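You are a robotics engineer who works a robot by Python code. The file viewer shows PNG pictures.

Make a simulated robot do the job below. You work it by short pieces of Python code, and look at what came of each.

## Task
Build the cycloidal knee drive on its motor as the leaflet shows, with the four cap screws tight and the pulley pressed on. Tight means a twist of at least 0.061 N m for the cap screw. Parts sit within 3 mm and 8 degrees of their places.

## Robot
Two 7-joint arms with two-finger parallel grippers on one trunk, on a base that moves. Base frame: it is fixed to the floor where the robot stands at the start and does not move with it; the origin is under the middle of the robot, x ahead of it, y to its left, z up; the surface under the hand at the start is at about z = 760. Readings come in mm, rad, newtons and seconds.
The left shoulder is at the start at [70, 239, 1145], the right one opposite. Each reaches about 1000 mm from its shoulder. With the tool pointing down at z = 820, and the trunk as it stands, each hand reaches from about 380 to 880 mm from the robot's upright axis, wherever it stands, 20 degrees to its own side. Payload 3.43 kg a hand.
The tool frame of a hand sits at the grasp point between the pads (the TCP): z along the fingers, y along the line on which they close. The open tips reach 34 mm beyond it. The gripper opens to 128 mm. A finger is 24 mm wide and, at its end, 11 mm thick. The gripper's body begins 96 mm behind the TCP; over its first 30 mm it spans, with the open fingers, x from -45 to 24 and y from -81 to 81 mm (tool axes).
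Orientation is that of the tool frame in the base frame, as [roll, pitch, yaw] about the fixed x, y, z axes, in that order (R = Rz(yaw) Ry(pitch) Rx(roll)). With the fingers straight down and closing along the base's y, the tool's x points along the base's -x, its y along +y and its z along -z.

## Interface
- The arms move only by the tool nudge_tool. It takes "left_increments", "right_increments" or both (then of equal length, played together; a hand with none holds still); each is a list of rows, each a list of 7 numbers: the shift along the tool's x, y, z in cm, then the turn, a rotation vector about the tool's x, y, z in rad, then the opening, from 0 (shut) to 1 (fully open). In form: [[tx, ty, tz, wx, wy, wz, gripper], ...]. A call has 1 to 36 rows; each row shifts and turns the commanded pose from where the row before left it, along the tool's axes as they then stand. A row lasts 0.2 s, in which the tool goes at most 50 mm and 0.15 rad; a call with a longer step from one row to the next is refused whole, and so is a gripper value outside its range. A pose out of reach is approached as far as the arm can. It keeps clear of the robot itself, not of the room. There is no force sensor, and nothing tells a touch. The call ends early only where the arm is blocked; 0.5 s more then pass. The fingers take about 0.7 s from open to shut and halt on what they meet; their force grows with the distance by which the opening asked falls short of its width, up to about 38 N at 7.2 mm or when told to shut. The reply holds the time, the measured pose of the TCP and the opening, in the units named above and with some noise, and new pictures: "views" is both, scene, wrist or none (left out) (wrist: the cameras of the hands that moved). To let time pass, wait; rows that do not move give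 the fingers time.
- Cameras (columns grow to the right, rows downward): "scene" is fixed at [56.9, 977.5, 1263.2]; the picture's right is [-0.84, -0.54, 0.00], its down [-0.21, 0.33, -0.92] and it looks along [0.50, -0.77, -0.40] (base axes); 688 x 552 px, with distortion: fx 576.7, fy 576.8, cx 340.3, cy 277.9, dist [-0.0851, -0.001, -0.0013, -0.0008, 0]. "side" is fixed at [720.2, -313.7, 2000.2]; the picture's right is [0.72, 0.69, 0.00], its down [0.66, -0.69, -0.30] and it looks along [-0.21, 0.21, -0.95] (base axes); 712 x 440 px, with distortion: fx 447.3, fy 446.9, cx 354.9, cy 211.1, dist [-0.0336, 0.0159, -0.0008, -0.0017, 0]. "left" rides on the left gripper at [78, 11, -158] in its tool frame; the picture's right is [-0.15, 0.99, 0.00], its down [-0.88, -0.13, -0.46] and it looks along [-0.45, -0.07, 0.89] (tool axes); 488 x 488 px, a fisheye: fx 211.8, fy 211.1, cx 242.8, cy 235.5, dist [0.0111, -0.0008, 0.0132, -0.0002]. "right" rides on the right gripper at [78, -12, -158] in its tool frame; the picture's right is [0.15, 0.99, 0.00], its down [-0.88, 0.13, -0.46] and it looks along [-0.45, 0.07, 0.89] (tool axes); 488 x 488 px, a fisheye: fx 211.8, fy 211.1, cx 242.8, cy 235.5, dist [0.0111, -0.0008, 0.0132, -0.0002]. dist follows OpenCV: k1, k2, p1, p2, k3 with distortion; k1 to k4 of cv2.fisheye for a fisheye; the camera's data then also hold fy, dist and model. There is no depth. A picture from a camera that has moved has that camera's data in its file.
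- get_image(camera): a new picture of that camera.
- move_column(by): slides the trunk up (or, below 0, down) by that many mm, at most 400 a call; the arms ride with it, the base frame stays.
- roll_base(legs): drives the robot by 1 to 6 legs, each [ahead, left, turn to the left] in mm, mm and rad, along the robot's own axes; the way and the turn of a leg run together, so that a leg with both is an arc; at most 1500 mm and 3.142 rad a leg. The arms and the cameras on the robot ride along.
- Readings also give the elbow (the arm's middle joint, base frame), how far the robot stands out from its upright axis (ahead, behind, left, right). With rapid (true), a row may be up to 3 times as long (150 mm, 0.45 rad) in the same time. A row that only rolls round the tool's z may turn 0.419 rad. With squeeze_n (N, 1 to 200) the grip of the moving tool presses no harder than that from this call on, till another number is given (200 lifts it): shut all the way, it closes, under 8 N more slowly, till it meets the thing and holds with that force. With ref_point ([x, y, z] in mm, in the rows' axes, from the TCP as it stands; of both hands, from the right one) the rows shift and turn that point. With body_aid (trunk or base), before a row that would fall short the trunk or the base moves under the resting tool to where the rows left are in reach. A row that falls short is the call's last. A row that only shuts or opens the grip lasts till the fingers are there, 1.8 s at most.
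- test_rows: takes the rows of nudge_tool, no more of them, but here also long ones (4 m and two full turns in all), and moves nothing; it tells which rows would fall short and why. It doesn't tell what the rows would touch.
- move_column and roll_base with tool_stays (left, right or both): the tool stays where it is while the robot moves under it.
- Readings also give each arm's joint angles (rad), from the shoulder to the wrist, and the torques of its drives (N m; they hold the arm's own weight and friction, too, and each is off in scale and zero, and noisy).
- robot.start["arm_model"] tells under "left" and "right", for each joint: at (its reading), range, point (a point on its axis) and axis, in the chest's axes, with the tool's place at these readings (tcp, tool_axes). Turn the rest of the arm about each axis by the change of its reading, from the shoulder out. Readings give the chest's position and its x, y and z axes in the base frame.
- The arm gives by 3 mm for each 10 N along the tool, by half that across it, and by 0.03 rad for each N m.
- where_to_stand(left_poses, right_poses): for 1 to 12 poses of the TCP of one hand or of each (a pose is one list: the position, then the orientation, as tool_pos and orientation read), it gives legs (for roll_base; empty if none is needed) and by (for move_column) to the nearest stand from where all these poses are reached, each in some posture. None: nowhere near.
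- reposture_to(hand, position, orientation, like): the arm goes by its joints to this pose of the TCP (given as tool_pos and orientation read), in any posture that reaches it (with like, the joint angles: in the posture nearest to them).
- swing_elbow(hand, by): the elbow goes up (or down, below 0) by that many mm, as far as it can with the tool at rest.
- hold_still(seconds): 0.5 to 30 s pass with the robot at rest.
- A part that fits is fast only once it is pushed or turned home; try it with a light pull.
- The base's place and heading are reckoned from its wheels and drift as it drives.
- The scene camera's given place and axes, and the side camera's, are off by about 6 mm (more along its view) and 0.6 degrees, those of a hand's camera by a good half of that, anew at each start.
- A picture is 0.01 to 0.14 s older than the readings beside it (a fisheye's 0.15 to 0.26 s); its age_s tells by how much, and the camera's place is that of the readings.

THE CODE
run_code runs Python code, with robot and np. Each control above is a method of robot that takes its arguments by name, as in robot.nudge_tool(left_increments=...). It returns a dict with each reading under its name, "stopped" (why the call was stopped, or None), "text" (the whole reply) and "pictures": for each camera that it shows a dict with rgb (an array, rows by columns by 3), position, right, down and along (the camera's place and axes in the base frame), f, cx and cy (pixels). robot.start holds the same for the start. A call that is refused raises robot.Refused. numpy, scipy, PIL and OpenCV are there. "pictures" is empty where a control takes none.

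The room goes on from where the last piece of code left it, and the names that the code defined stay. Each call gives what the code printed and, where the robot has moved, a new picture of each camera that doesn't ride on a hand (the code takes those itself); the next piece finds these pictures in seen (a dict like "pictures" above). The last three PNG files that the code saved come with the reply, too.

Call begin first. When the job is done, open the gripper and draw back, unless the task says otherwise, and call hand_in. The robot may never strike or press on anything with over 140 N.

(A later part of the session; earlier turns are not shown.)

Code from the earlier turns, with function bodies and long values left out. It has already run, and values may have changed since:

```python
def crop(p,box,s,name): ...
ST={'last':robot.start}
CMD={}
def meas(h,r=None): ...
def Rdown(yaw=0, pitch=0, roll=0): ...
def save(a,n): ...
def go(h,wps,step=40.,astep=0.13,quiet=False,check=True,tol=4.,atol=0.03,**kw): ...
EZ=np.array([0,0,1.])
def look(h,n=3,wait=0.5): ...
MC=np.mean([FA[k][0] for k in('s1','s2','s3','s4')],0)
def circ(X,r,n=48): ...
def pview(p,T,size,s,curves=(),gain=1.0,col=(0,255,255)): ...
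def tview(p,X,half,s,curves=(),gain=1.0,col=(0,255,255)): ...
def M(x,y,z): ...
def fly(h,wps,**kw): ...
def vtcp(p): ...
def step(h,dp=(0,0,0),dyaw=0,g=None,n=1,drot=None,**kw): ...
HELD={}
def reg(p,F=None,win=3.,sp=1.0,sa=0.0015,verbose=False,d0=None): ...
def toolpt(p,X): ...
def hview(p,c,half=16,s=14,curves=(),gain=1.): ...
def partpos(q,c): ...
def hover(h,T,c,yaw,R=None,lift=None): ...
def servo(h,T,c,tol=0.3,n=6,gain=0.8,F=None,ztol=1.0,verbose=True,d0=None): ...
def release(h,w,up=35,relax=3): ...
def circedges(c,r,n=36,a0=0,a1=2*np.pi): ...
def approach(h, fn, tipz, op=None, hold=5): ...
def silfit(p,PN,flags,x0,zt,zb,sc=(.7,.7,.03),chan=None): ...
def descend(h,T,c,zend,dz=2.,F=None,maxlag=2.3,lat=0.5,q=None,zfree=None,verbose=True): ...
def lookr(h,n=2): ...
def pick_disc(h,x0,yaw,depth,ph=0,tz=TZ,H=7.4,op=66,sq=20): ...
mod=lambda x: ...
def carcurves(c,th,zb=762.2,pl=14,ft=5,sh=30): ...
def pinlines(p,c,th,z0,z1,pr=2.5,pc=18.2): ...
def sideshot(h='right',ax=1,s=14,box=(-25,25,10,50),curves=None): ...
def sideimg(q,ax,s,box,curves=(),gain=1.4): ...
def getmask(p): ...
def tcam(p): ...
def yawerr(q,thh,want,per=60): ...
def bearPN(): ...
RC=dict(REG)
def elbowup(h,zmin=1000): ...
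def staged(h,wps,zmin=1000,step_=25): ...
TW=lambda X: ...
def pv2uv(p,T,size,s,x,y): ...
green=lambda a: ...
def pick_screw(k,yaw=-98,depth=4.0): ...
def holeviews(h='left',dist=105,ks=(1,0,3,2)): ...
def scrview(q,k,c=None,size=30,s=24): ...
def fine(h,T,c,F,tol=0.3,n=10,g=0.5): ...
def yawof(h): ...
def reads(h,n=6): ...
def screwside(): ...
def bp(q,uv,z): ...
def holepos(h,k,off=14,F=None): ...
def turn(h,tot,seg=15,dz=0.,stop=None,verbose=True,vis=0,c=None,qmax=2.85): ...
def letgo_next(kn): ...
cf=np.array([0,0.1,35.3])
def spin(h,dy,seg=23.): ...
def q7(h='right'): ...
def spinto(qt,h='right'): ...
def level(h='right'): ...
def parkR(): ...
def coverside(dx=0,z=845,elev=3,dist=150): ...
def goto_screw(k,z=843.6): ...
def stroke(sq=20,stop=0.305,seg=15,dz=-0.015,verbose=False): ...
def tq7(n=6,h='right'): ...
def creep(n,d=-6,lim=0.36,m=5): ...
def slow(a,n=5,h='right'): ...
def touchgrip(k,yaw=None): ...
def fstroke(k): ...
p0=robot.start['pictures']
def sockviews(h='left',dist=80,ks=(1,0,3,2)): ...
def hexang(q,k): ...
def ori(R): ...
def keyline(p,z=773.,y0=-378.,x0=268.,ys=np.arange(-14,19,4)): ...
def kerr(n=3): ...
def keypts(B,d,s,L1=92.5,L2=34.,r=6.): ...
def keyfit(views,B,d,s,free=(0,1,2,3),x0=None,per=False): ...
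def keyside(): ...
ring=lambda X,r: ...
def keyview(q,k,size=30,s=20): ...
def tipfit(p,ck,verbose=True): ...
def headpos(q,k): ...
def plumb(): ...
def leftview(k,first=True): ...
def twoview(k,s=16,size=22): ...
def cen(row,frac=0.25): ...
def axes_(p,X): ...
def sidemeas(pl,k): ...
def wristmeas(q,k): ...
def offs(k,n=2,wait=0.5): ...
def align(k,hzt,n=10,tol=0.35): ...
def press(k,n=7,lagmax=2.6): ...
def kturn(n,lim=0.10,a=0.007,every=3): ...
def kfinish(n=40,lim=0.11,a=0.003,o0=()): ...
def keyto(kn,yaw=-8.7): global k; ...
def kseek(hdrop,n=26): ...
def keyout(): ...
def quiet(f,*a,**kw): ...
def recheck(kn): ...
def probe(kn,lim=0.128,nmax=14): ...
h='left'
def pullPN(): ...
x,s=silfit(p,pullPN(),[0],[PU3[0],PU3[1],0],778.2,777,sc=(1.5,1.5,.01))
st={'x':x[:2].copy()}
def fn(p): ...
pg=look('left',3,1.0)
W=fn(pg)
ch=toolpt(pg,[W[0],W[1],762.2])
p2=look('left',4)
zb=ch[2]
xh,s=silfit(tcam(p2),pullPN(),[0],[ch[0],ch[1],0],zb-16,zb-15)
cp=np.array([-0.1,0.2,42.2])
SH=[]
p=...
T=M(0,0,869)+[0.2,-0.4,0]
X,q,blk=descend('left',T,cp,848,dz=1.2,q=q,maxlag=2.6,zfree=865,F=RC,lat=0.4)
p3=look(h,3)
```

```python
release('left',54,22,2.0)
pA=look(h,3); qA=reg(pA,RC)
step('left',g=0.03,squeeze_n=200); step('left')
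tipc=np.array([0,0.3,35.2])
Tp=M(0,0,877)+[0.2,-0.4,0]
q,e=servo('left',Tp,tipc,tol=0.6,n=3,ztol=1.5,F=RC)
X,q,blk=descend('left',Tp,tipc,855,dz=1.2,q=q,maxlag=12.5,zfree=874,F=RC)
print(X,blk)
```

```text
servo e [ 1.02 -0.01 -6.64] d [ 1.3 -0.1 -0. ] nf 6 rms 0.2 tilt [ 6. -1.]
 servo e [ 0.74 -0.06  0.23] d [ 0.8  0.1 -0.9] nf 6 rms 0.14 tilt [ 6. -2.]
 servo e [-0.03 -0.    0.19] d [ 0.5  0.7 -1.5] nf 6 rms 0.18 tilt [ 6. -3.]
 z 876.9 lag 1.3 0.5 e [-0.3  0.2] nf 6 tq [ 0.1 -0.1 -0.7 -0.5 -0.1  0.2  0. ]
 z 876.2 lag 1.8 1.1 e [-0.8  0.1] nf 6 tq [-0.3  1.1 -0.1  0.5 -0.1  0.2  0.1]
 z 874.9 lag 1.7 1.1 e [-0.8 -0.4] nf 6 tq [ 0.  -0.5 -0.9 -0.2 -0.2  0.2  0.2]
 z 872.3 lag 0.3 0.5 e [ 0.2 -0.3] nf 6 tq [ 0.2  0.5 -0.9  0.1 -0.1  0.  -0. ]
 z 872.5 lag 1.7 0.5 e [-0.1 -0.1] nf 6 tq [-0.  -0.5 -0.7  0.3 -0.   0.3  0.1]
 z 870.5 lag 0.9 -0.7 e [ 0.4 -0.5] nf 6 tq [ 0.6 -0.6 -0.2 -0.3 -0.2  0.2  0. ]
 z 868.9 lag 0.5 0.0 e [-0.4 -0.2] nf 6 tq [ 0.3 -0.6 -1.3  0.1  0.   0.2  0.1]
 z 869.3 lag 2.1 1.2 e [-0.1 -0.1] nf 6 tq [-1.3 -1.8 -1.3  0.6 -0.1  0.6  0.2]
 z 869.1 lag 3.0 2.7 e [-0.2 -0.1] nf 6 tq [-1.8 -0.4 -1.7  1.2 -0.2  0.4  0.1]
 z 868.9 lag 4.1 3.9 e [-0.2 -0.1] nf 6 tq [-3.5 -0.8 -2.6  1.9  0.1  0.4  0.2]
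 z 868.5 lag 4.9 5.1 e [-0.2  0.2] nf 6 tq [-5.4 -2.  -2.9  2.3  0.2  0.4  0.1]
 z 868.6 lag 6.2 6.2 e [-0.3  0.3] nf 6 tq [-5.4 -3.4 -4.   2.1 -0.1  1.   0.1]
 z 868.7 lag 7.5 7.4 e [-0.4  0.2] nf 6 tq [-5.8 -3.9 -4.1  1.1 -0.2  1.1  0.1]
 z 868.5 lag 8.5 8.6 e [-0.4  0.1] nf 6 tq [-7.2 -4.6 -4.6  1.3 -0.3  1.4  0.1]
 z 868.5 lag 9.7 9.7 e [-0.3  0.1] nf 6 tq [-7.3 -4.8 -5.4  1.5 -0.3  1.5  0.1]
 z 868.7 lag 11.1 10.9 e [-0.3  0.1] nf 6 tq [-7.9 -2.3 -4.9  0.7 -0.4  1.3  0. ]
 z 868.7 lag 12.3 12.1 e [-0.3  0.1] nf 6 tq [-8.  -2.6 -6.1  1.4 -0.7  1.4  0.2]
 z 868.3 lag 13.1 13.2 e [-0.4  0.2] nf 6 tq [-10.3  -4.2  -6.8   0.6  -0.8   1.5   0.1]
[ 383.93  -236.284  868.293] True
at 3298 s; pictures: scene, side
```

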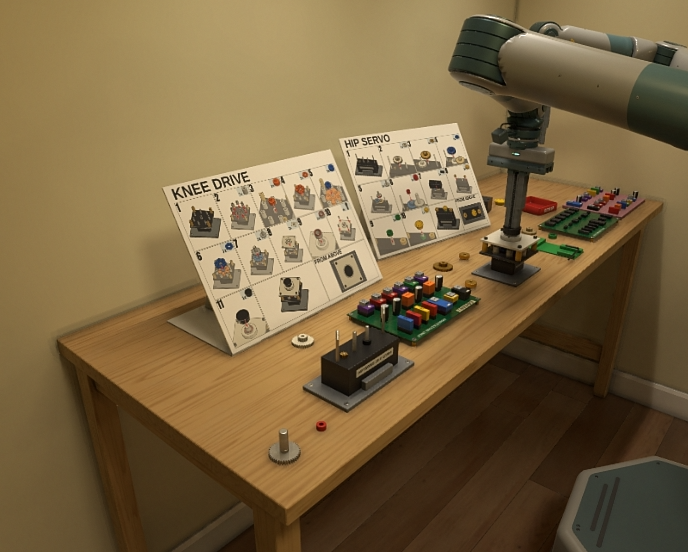

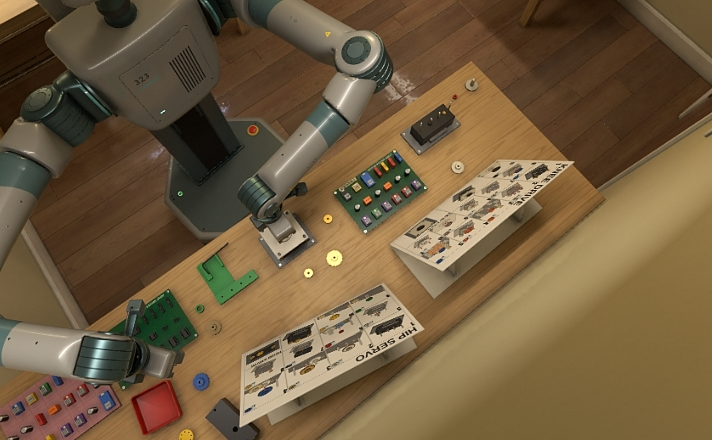

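```python
for i in range(6):
    step(h,(0,0,-1.4)); q=reg(look(h,2,0.5),RC); print(partpos(q,tipc).round(1),'fk',meas(h)[0][2],'lag %.1f'%(meas(h)[0][2]-CMD[h][0][2]),np.array(ST['last']['left_joint torques']).round(1))
step(h,(0,0,19),n=6); q=reg(look(h,2,0.5),RC); print('eased',partpos(q,tipc).round(1),'lag %.1f'%(meas(h)[0][2]-CMD[h][0][2]),np.array(ST['last']['left_joint torques']).round(1))
step(h,(0,0,25),n=3)
```

```text
[ 384.  -236.4  868.4] fk 901.2 lag 15.1 [ 9.5 -1.3 -0.2 -2.6 -0.8  1.4  0.1]
[ 383.9 -236.4  868.4] fk 901.2 lag 16.5 [ 7.7 -1.6 -0.1 -2.4 -0.7  1.6  0. ]
[ 383.9 -236.5  868.5] fk 901.2 lag 17.9 [ 7.3 -2.3 -0.4 -2.8 -0.9  1.6 -0. ]
[ 383.9 -236.5  868.5] fk 901.1 lag 19.2 [ 5.5 -2.8 -1.9 -2.1 -0.9  1.7  0.1]
[ 383.6 -236.2  868.7] fk 901.1 lag 20.6 [ 4.9 -4.3 -1.8 -2.1 -0.6  2.2  0. ]
[ 383.8 -236.4  868.8] fk 901.1 lag 22.0 [ 4.2 -5.5 -1.7 -1.1 -0.6  2.3  0. ]
eased [ 383.6 -236.2  869.1] lag 3.4 [17.5  3.3  4.8 -2.2 -0.2  0.1  0. ]
at 3307 s; pictures: scene, side
```

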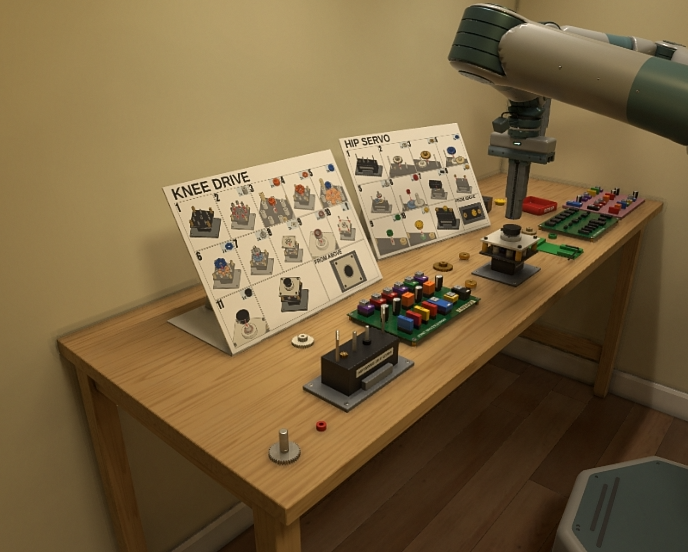

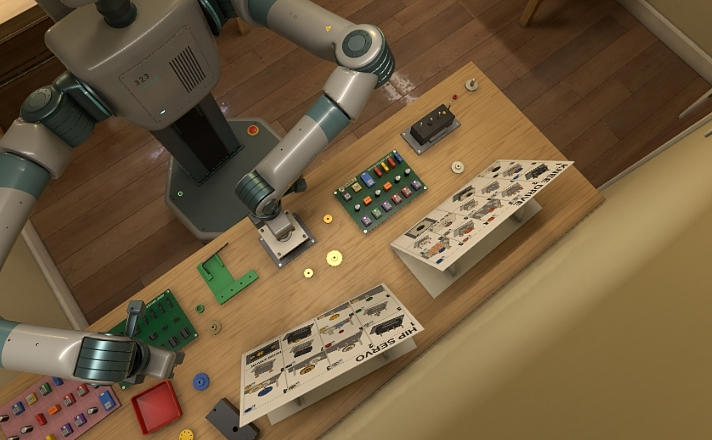

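```python
staged('left',[(CMD['left'][0]*[1,1,0]+[0,0,960],None,0.6),((400,-60,980),Rdown(-90))])
leftview(0)
SP0=look('left',6)
save(pview(SP0,M(-10,0,840),(130,80),10,gain=1.6),'a.png')
save(pview(SP0,M(0,0,858),(60,36),20,[np.array([M(0,-30,z),M(0,-25,z)]) for z in (850,855,860,865,870)],gain=2.0),'b.png')
```

```text
cam [411. -53. 866.] over 873.0165679702906 minz 847.0 to key 18.0
[258.3, 306.8, 993.8] {'wall': (402, 431), 'knee': (194, 225), 'hip': (202, 301)}
at 3320 s; pictures: scene, side, a.png, b.png
```

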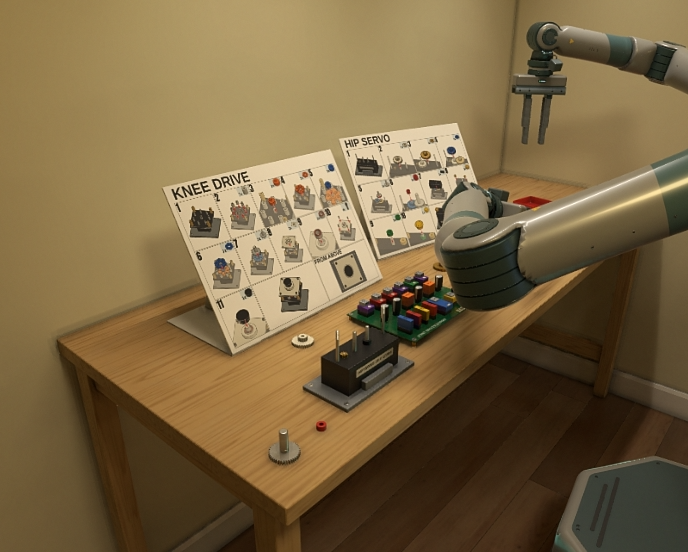

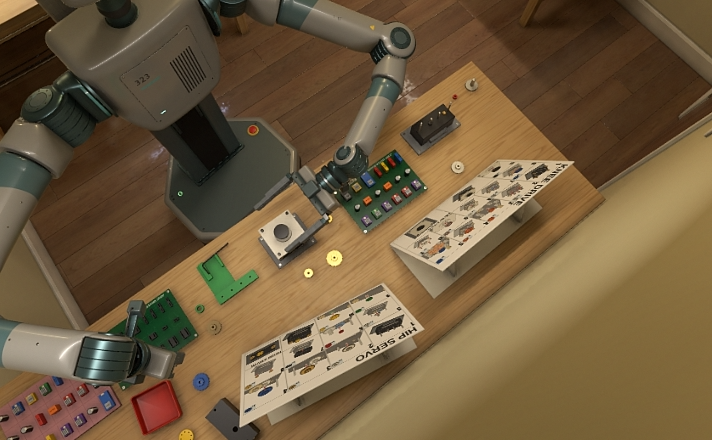

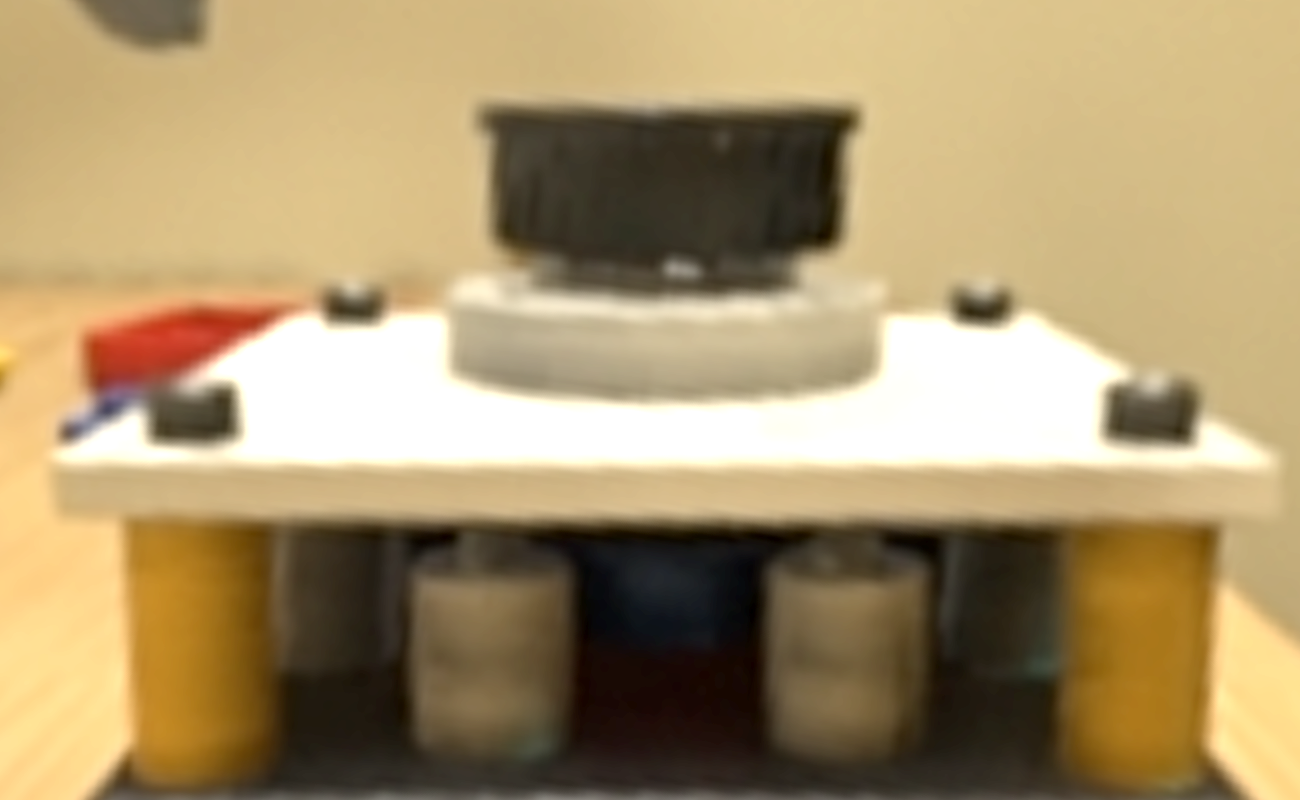

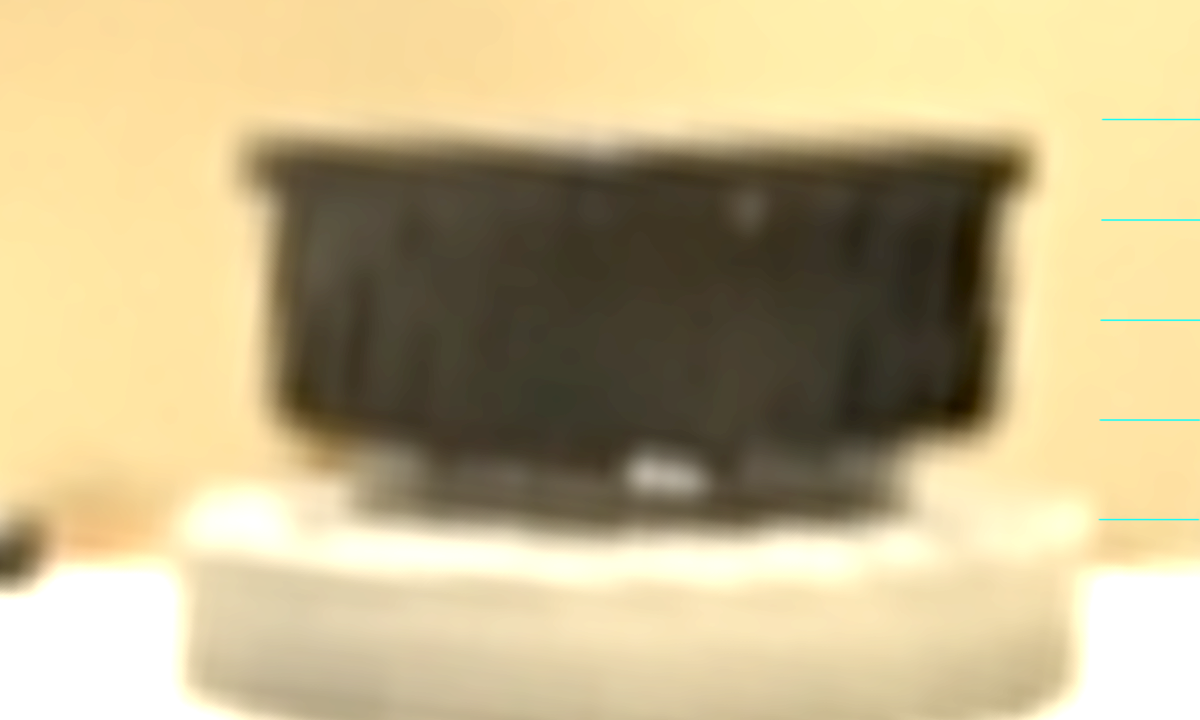

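```python
h='right'
T=M(0,0,860)+[0.3,-0.4,0]
fly(h,[((420,-420,1000),Rdown(-30),0.41),((T[0],T[1],960),Rdown(-8.7))]); go(h,[((T[0],T[1],912),None)],step=15,quiet=True,tol=6)
q,e=servo(h,T+EZ*15,cf,tol=0.7,n=3,F=RC)
step(h,(0,0,-11),n=3); q,e=fine(h,T,cf,RC,tol=0.4,n=6)
def pulltop(pl):
    a=pview(pl,M(0,0,860),(60,36),10).astype(float)[...,:2].mean(2); o=[]
    for j in (135,145,480,490):
        c=a[:,j-3:j+3].mean(1); hi=c[20:50].mean(); lo=c[110:150].min(); i=50+np.argmax(c[50:]<(hi+lo)/2); o.append(878-(i-1+(c[i-1]-(hi+lo)/2)/(c[i-1]-c[i]))/10)
    return np.round(o,2)
pl=look('left',3); print('top',pulltop(pl))
step(h,g=0.0,squeeze_n=20); pl0=look('left',3,1.2); print('w',ST['last']['right_grip_width'],'top',pulltop(pl0)); t0=np.array(ST['last']['right_joint torques']); l0=meas(h)[0][2]-CMD[h][0][2]
save(pview(pl0,M(0,0,860),(60,36),14,gain=1.6),'a.png')
```

```text
servo e [-2.43 -0.71 -4.14] d [ 0.2  0.6 -0.2] nf 5 rms 0.36 tilt [-3. -1.]
 servo e [0.32 0.14 0.11] d [-0.3 -0.5  0. ] nf 4 rms 0.1 tilt [-3. -0.]
  e [ 0.66 -0.4  -4.84] 4
  e [-0.49  0.56 -1.54] 5
  e [-0.29 -0.55 -0.7 ] 5
  e [-0.46 -0.41  0.96] 5
  e [ 0.17  0.15 -0.47] 6
top [868.81 868.82 868.85 868.89]
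w 38.8 top [868.96 868.95 868.85 868.86]
at 3335 s; pictures: scene, side, a.png
```

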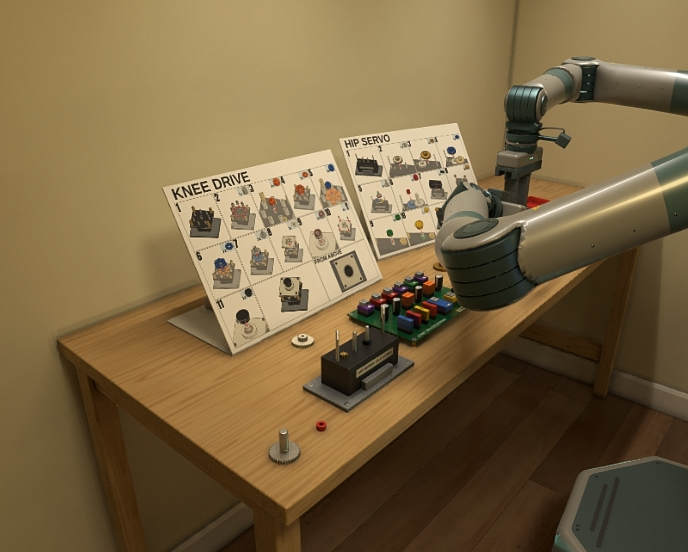

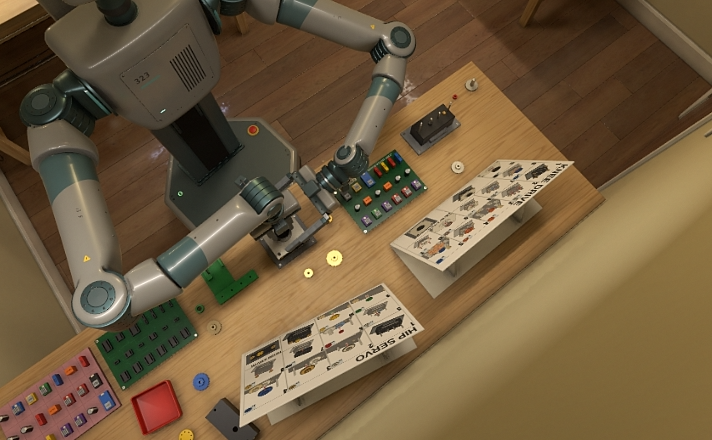

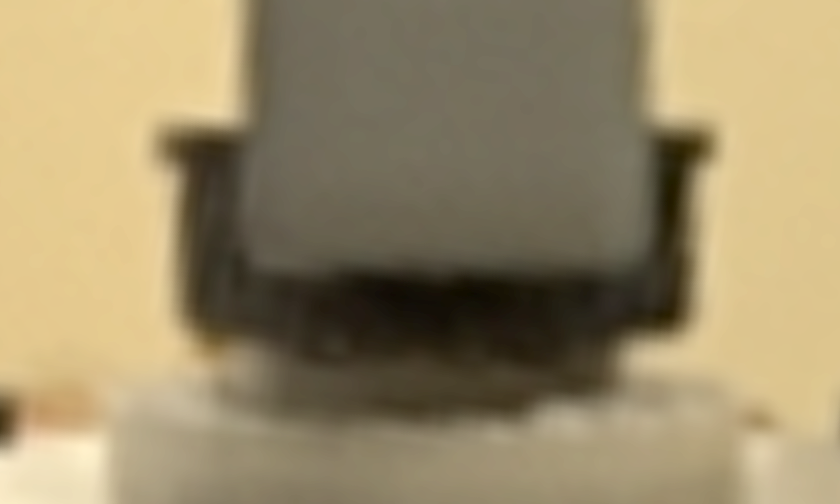

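```python
top0=pulltop(pl0).mean(); up=0; ims=[pview(pl0,M(0,0,850),(70,56),8,gain=1.6)]
for i in range(9):
    step(h,(0,0,0.7)); up+=0.7; pl=look('left',2,0.5); rise=pulltop(pl).mean()-top0; dt=np.array(ST['last']['right_joint torques'])-t0
    print('cmd +%.1f rise %.2f'%(up,rise),'lag %.1f'%(meas(h)[0][2]-CMD[h][0][2]-l0),dt.round(1),'w',ST['last']['right_grip_width'])
    if up-rise>2.6 or rise>3.5: break
ims.append(pview(pl,M(0,0,850),(70,56),8,gain=1.6)); save(np.hstack(ims),'a.png')
```

```text
cmd +0.7 rise 0.03 lag -0.6 [ 0.1  0.3 -0.3 -0.1 -0.1  0.1  0. ] w 38.8
cmd +1.4 rise 0.85 lag -1.6 [-0.1  0.3  0.2 -0.  -0.1  0.1  0. ] w 38.8
cmd +2.1 rise 1.55 lag -1.9 [ 0.6 -0.2  0.  -0.3 -0.1  0.1 -0. ] w 38.8
cmd +2.8 rise 1.66 lag -2.6 [ 0.4 -0.1 -0.  -0.2 -0.   0.1  0. ] w 38.8
cmd +3.5 rise 1.86 lag -3.1 [ 1.7 -0.8  1.1  0.   0.1 -0.1  0. ] w 38.8
cmd +4.2 rise 1.81 lag -3.8 [ 3.3 -1.   3.   0.3  0.2 -0.3 -0. ] w 38.8
cmd +4.9 rise 1.80 lag -4.5 [ 3.6 -0.8  3.5  0.3  0.2 -0.5 -0. ] w 38.8
at 3341 s; pictures: scene, side, a.png
```

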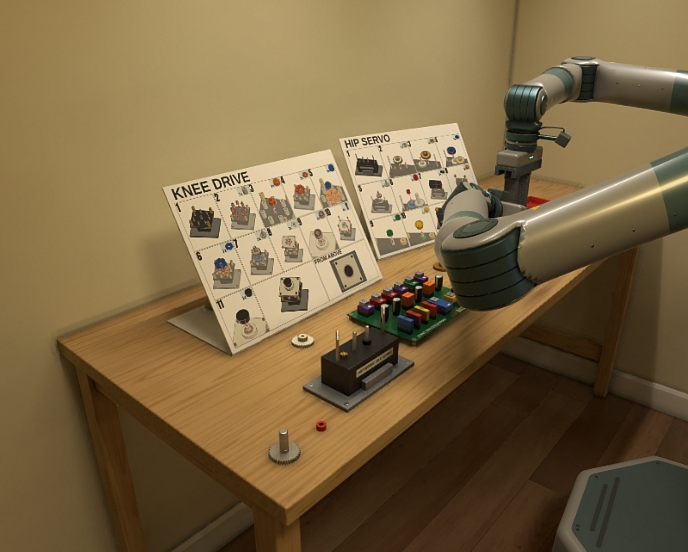

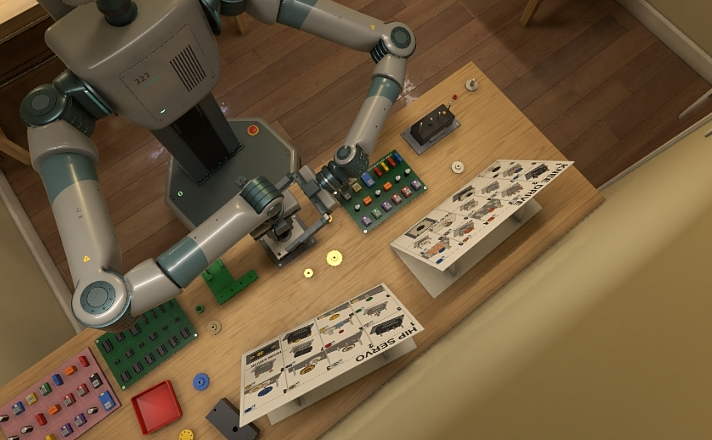

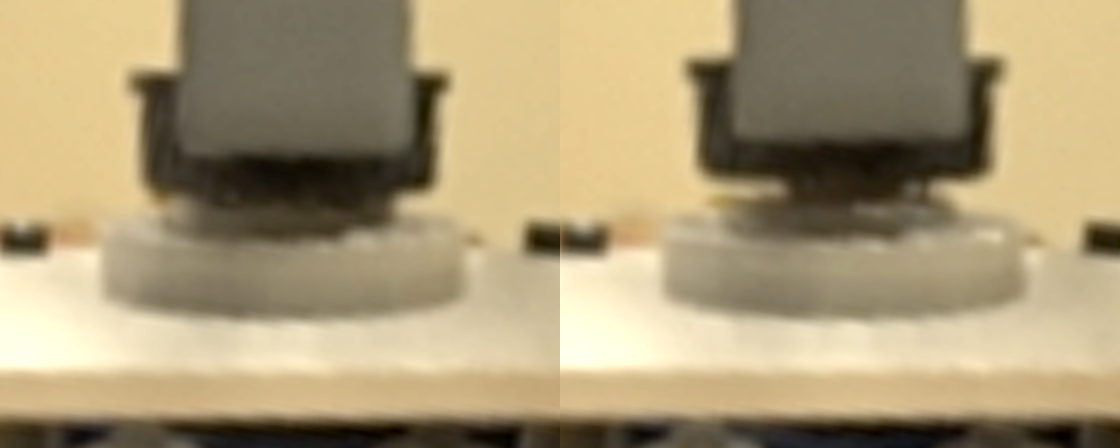

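```python
for i in range(4):
    step(h,(0,0,-1.5)); pl=look('left',2,0.5); print('rise %.2f'%(pulltop(pl).mean()-top0),(np.array(ST['last']['right_joint torques'])-t0).round(1))
step(h,(0,0,0.8)); step(h,g=0.42); step(h); pl=look('left',3); print('released',pulltop(pl))
step(h,(0,0,22),n=4); step(h,g=0.03,squeeze_n=200); step(h)
Tp=M(0,0,875)+[0.3,-0.4,0]
q,e=servo(h,Tp,cf,tol=0.6,n=3,ztol=1.5,F=RC)
X,q,blk=descend(h,Tp,cf,853,dz=1.5,q=q,maxlag=11,zfree=872,F=RC,verbose=False); print(X,blk,(np.array(ST['last']['right_joint torques'])-t0).round(1))
pl=look('left',3); print('pressed',pulltop(pl))
step(h,(0,0,14),n=5); step(h,(0,0,60),n=4)
SP1=look('left',6); print('final',pulltop(SP1),'before',pulltop(SP0))
save(np.hstack([pview(v,M(-10,0,840),(130,80),6,gain=1.6) for v in (SP0,SP1)]),'a.png')
```

```text
rise 1.65 [ 2.1 -0.2  1.8  0.1  0.1 -0.3 -0. ]
rise 1.47 [ 0.1  0.3  0.2 -0.2 -0.   0.1  0. ]
rise -0.00 [-0.6 -0.5 -0.8 -0.1  0.  -0.1  0. ]
rise -0.05 [-3.4  0.3 -3.   0.5  0.2  0.3  0. ]
released [868.75 868.83 868.85 868.84]
 servo e [-0.94  0.16 -6.9 ] d [2.5 0.6 0.4] nf 4 rms 0.19 tilt [-8. -4.]
 servo e [0.48 0.25 0.19] d [1.7 0.4 0.7] nf 5 rms 0.27 tilt [-8. -2.]
[ 382.558 -235.351  869.476] True [-15.6  -0.5 -11.3  -1.4  -0.6  -0.8   0. ]
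pressed [868.88 868.8  868.86 869.05]
final [868.16 868.15 868.25 868.31] before [869.14 869.04 868.83 868.85]
at 3359 s; pictures: scene, side, a.png
```

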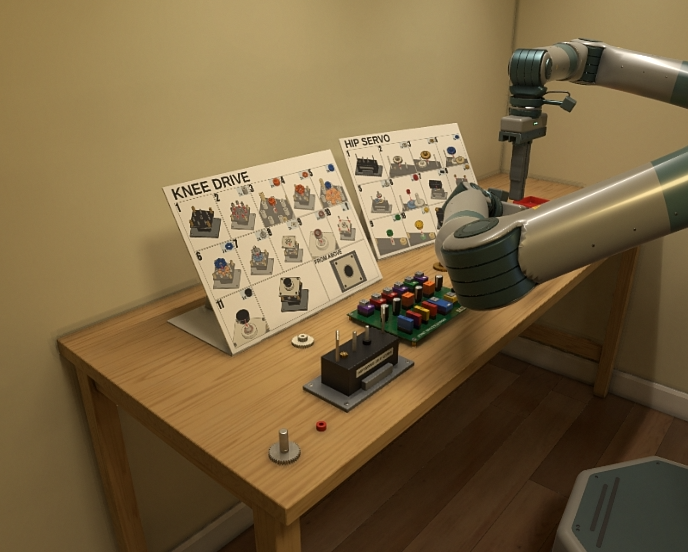

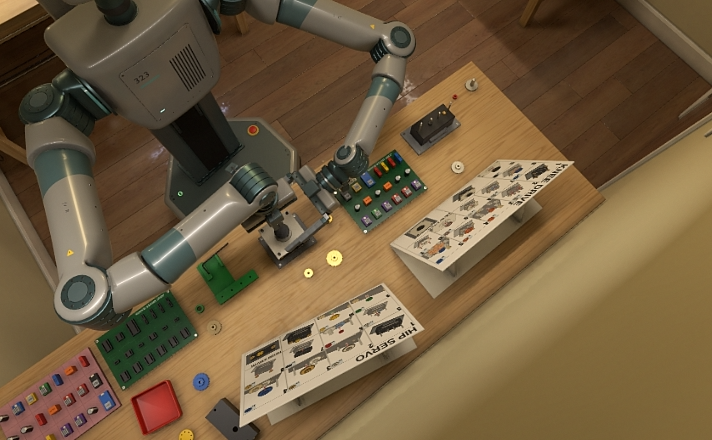

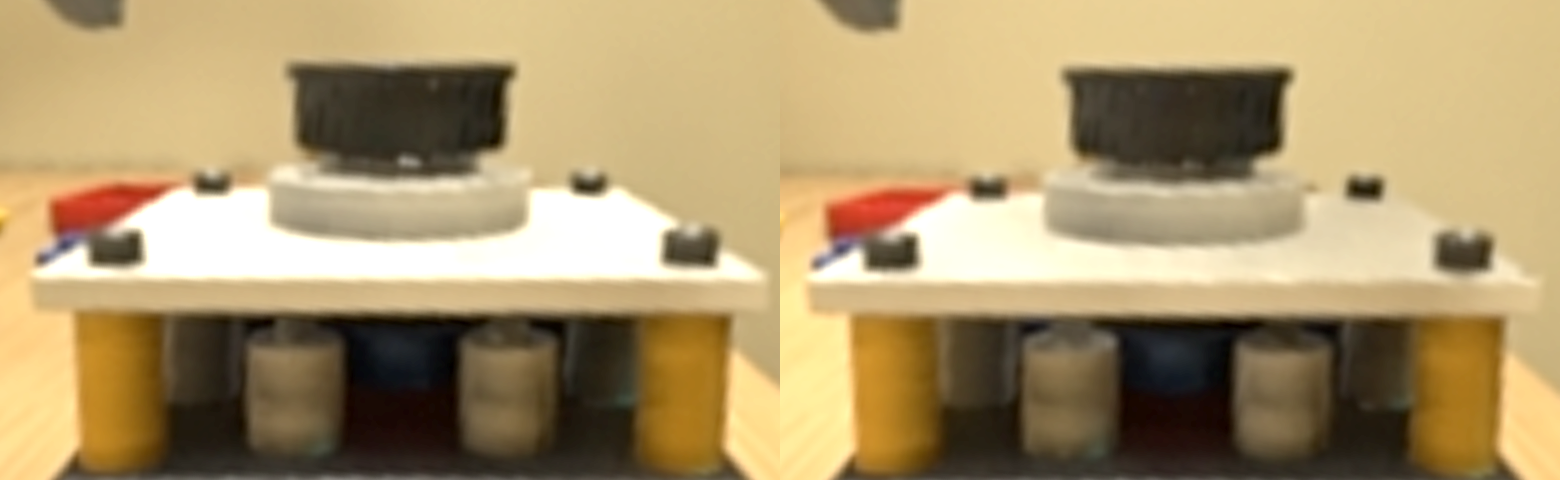

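```python
step('right',g=0.9)
fly('right',[((400,-300,985),Rdown(-60),0.9)]); 
staged('left',[(CMD['left'][0]+[0,40,100],None),(None,Rdown(-98.7,35)),((400,150,1000),Rdown(-70),1.0)],zmin=990)
fly('right',[((383,-310,950),Rdown(-98.7))]); top=look('right',4)
fly('right',[((300,-480,930),Rdown(-94))]); kv=look('right',4)
fly('right',[((380,-560,1050),Rdown(-60),1.0)])
ST['last']=robot.hold_still(seconds=3)
s1=robot.get_image(camera='side')['pictures']['side']; c1=robot.get_image(camera='scene')['pictures']['scene']
save(np.vstack([np.array(crop(v,(0,40,620,440),2,'a.png')) for v in (p0['side'] if False else robot.start['pictures']['side'],s1)]),'a.png')
save(np.vstack([np.array(crop(v,(150,110,688,480),2,'b.png')) for v in (robot.start['pictures']['scene'],c1)]),'b.png')
save(np.hstack([tview(top,M(0,0,845),75,4,gain=1.2),tview(kv,[285,-410,773],75,4,gain=1.6)]),'c.png')
```

```text
at 3381 s; pictures: scene, side, a.png, b.png, c.png
```

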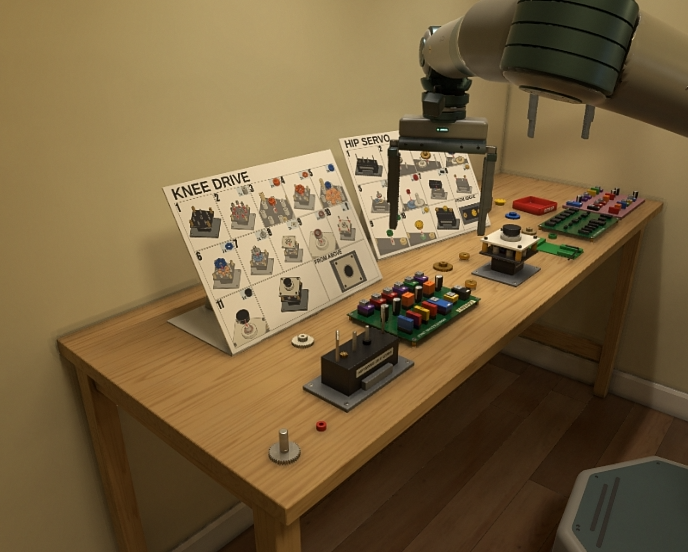

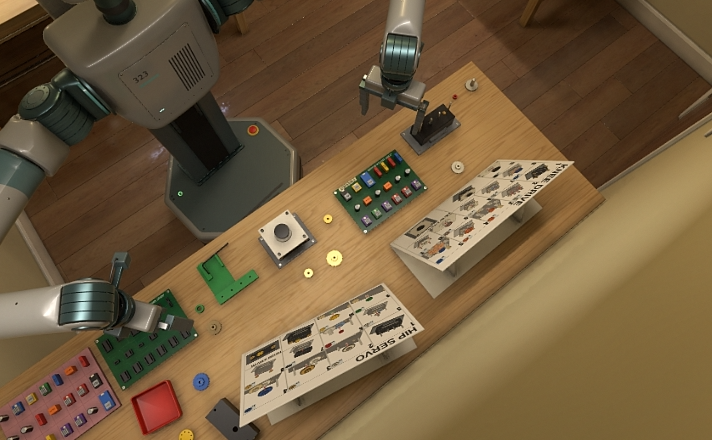

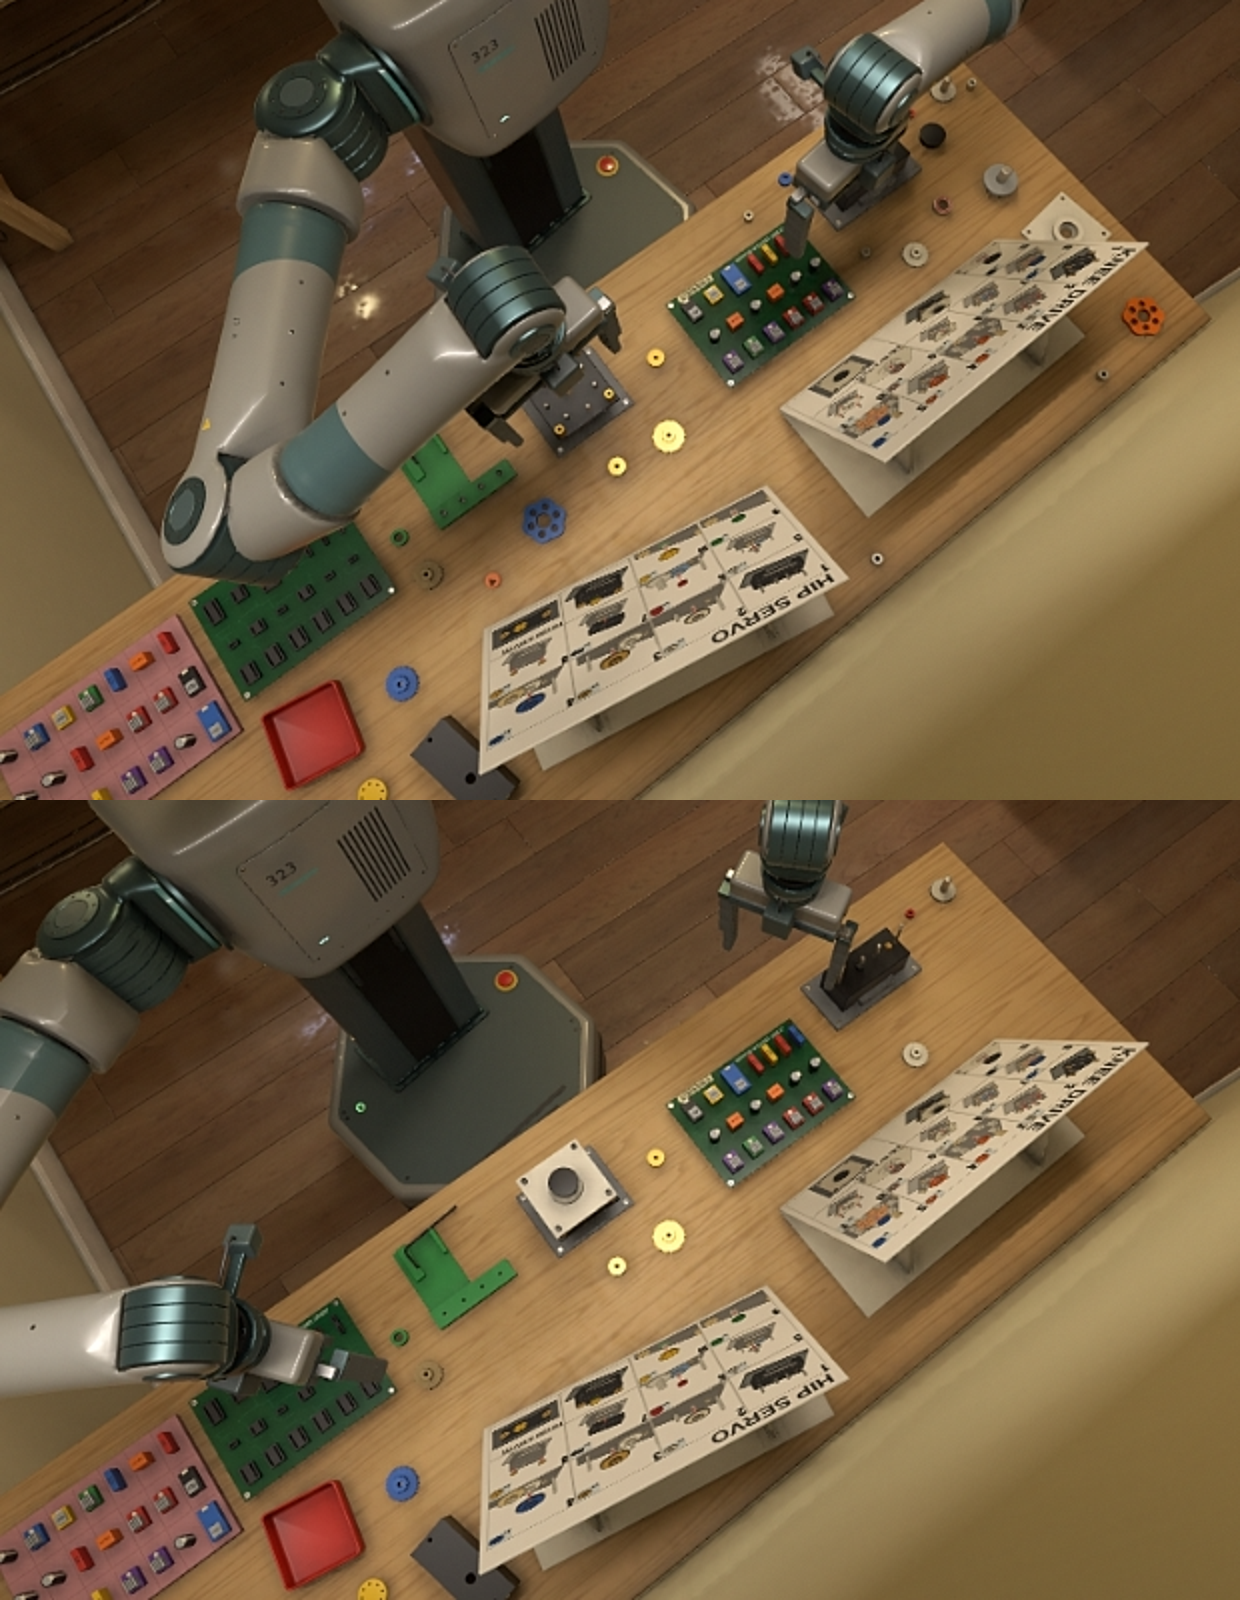

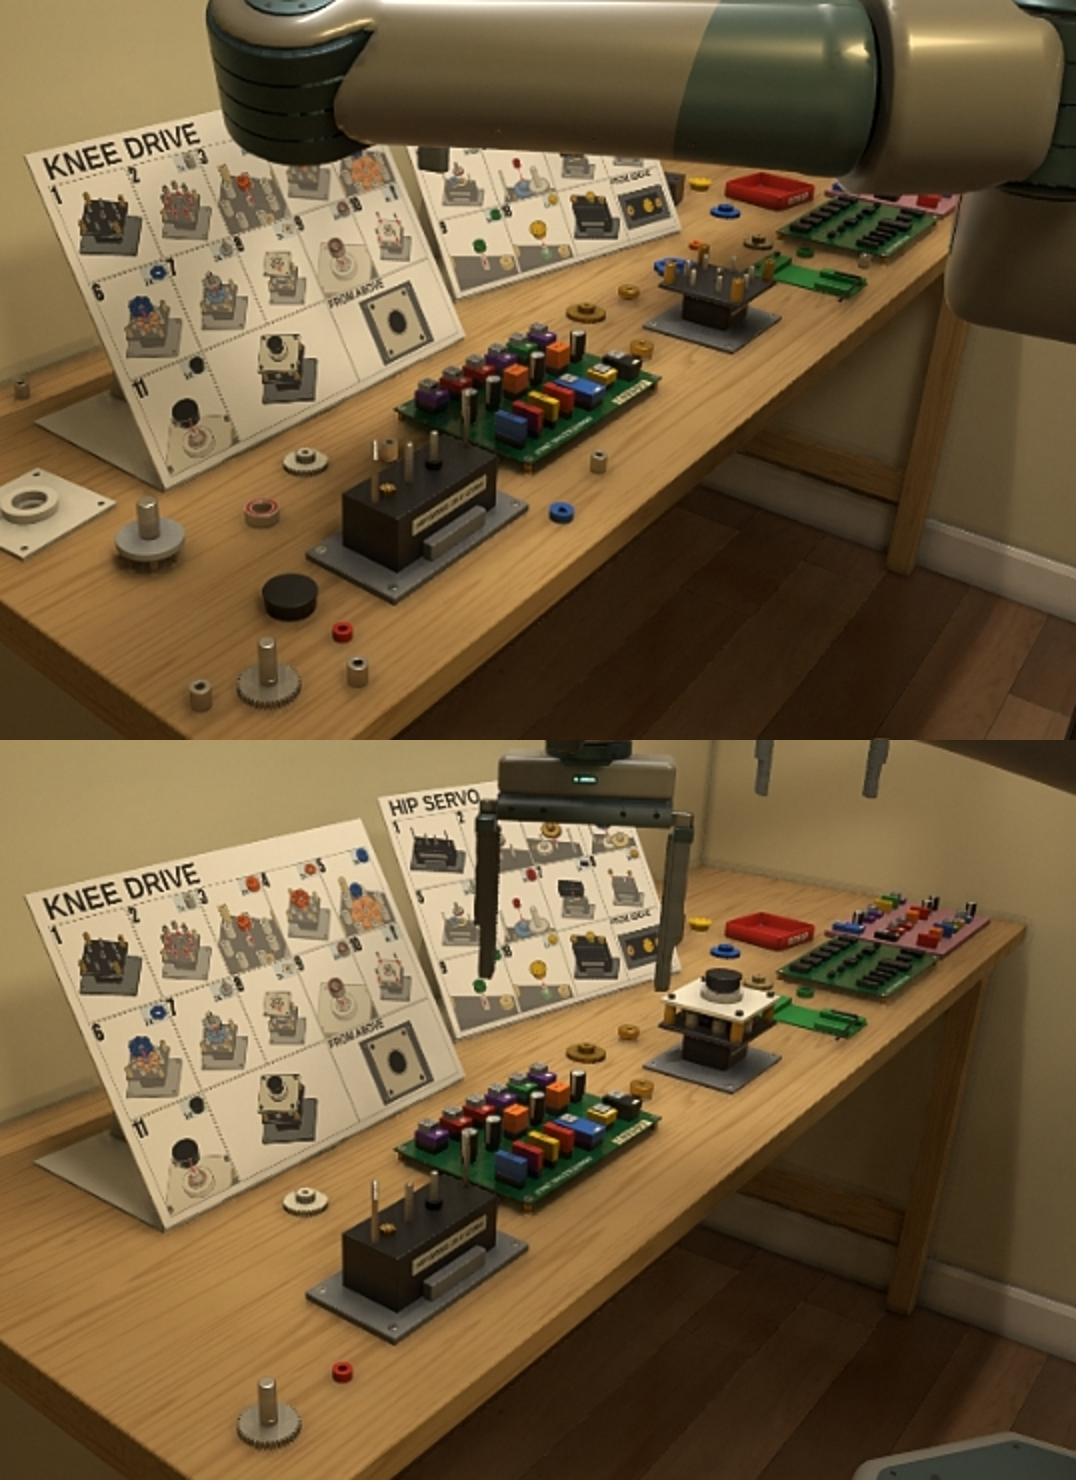

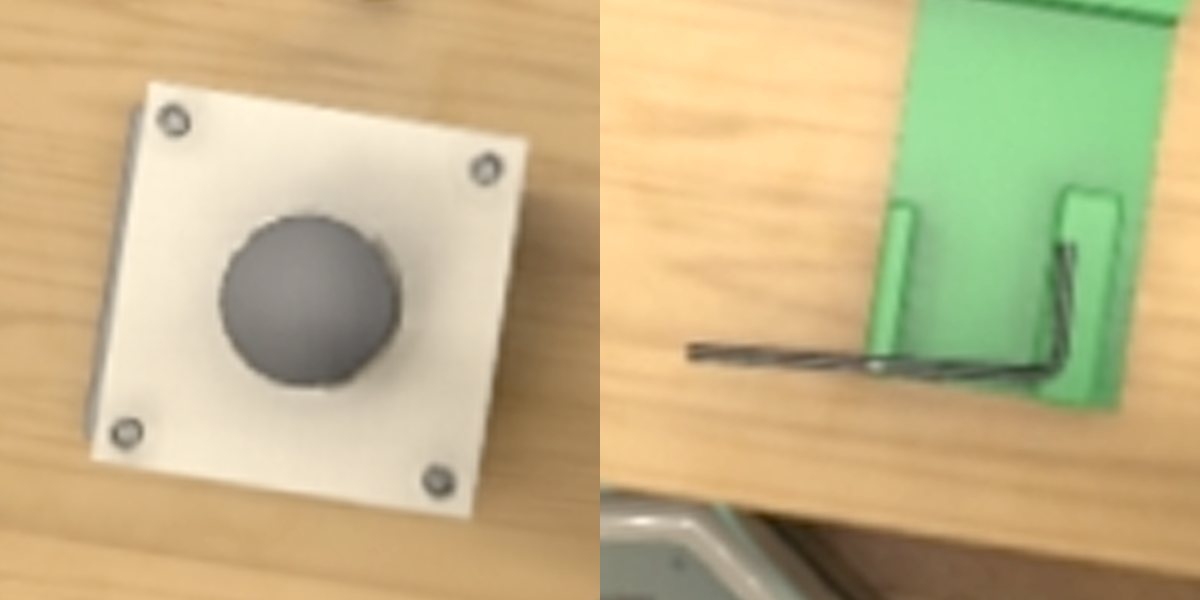

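Request:
hand_in()

```text
Handed in.
```

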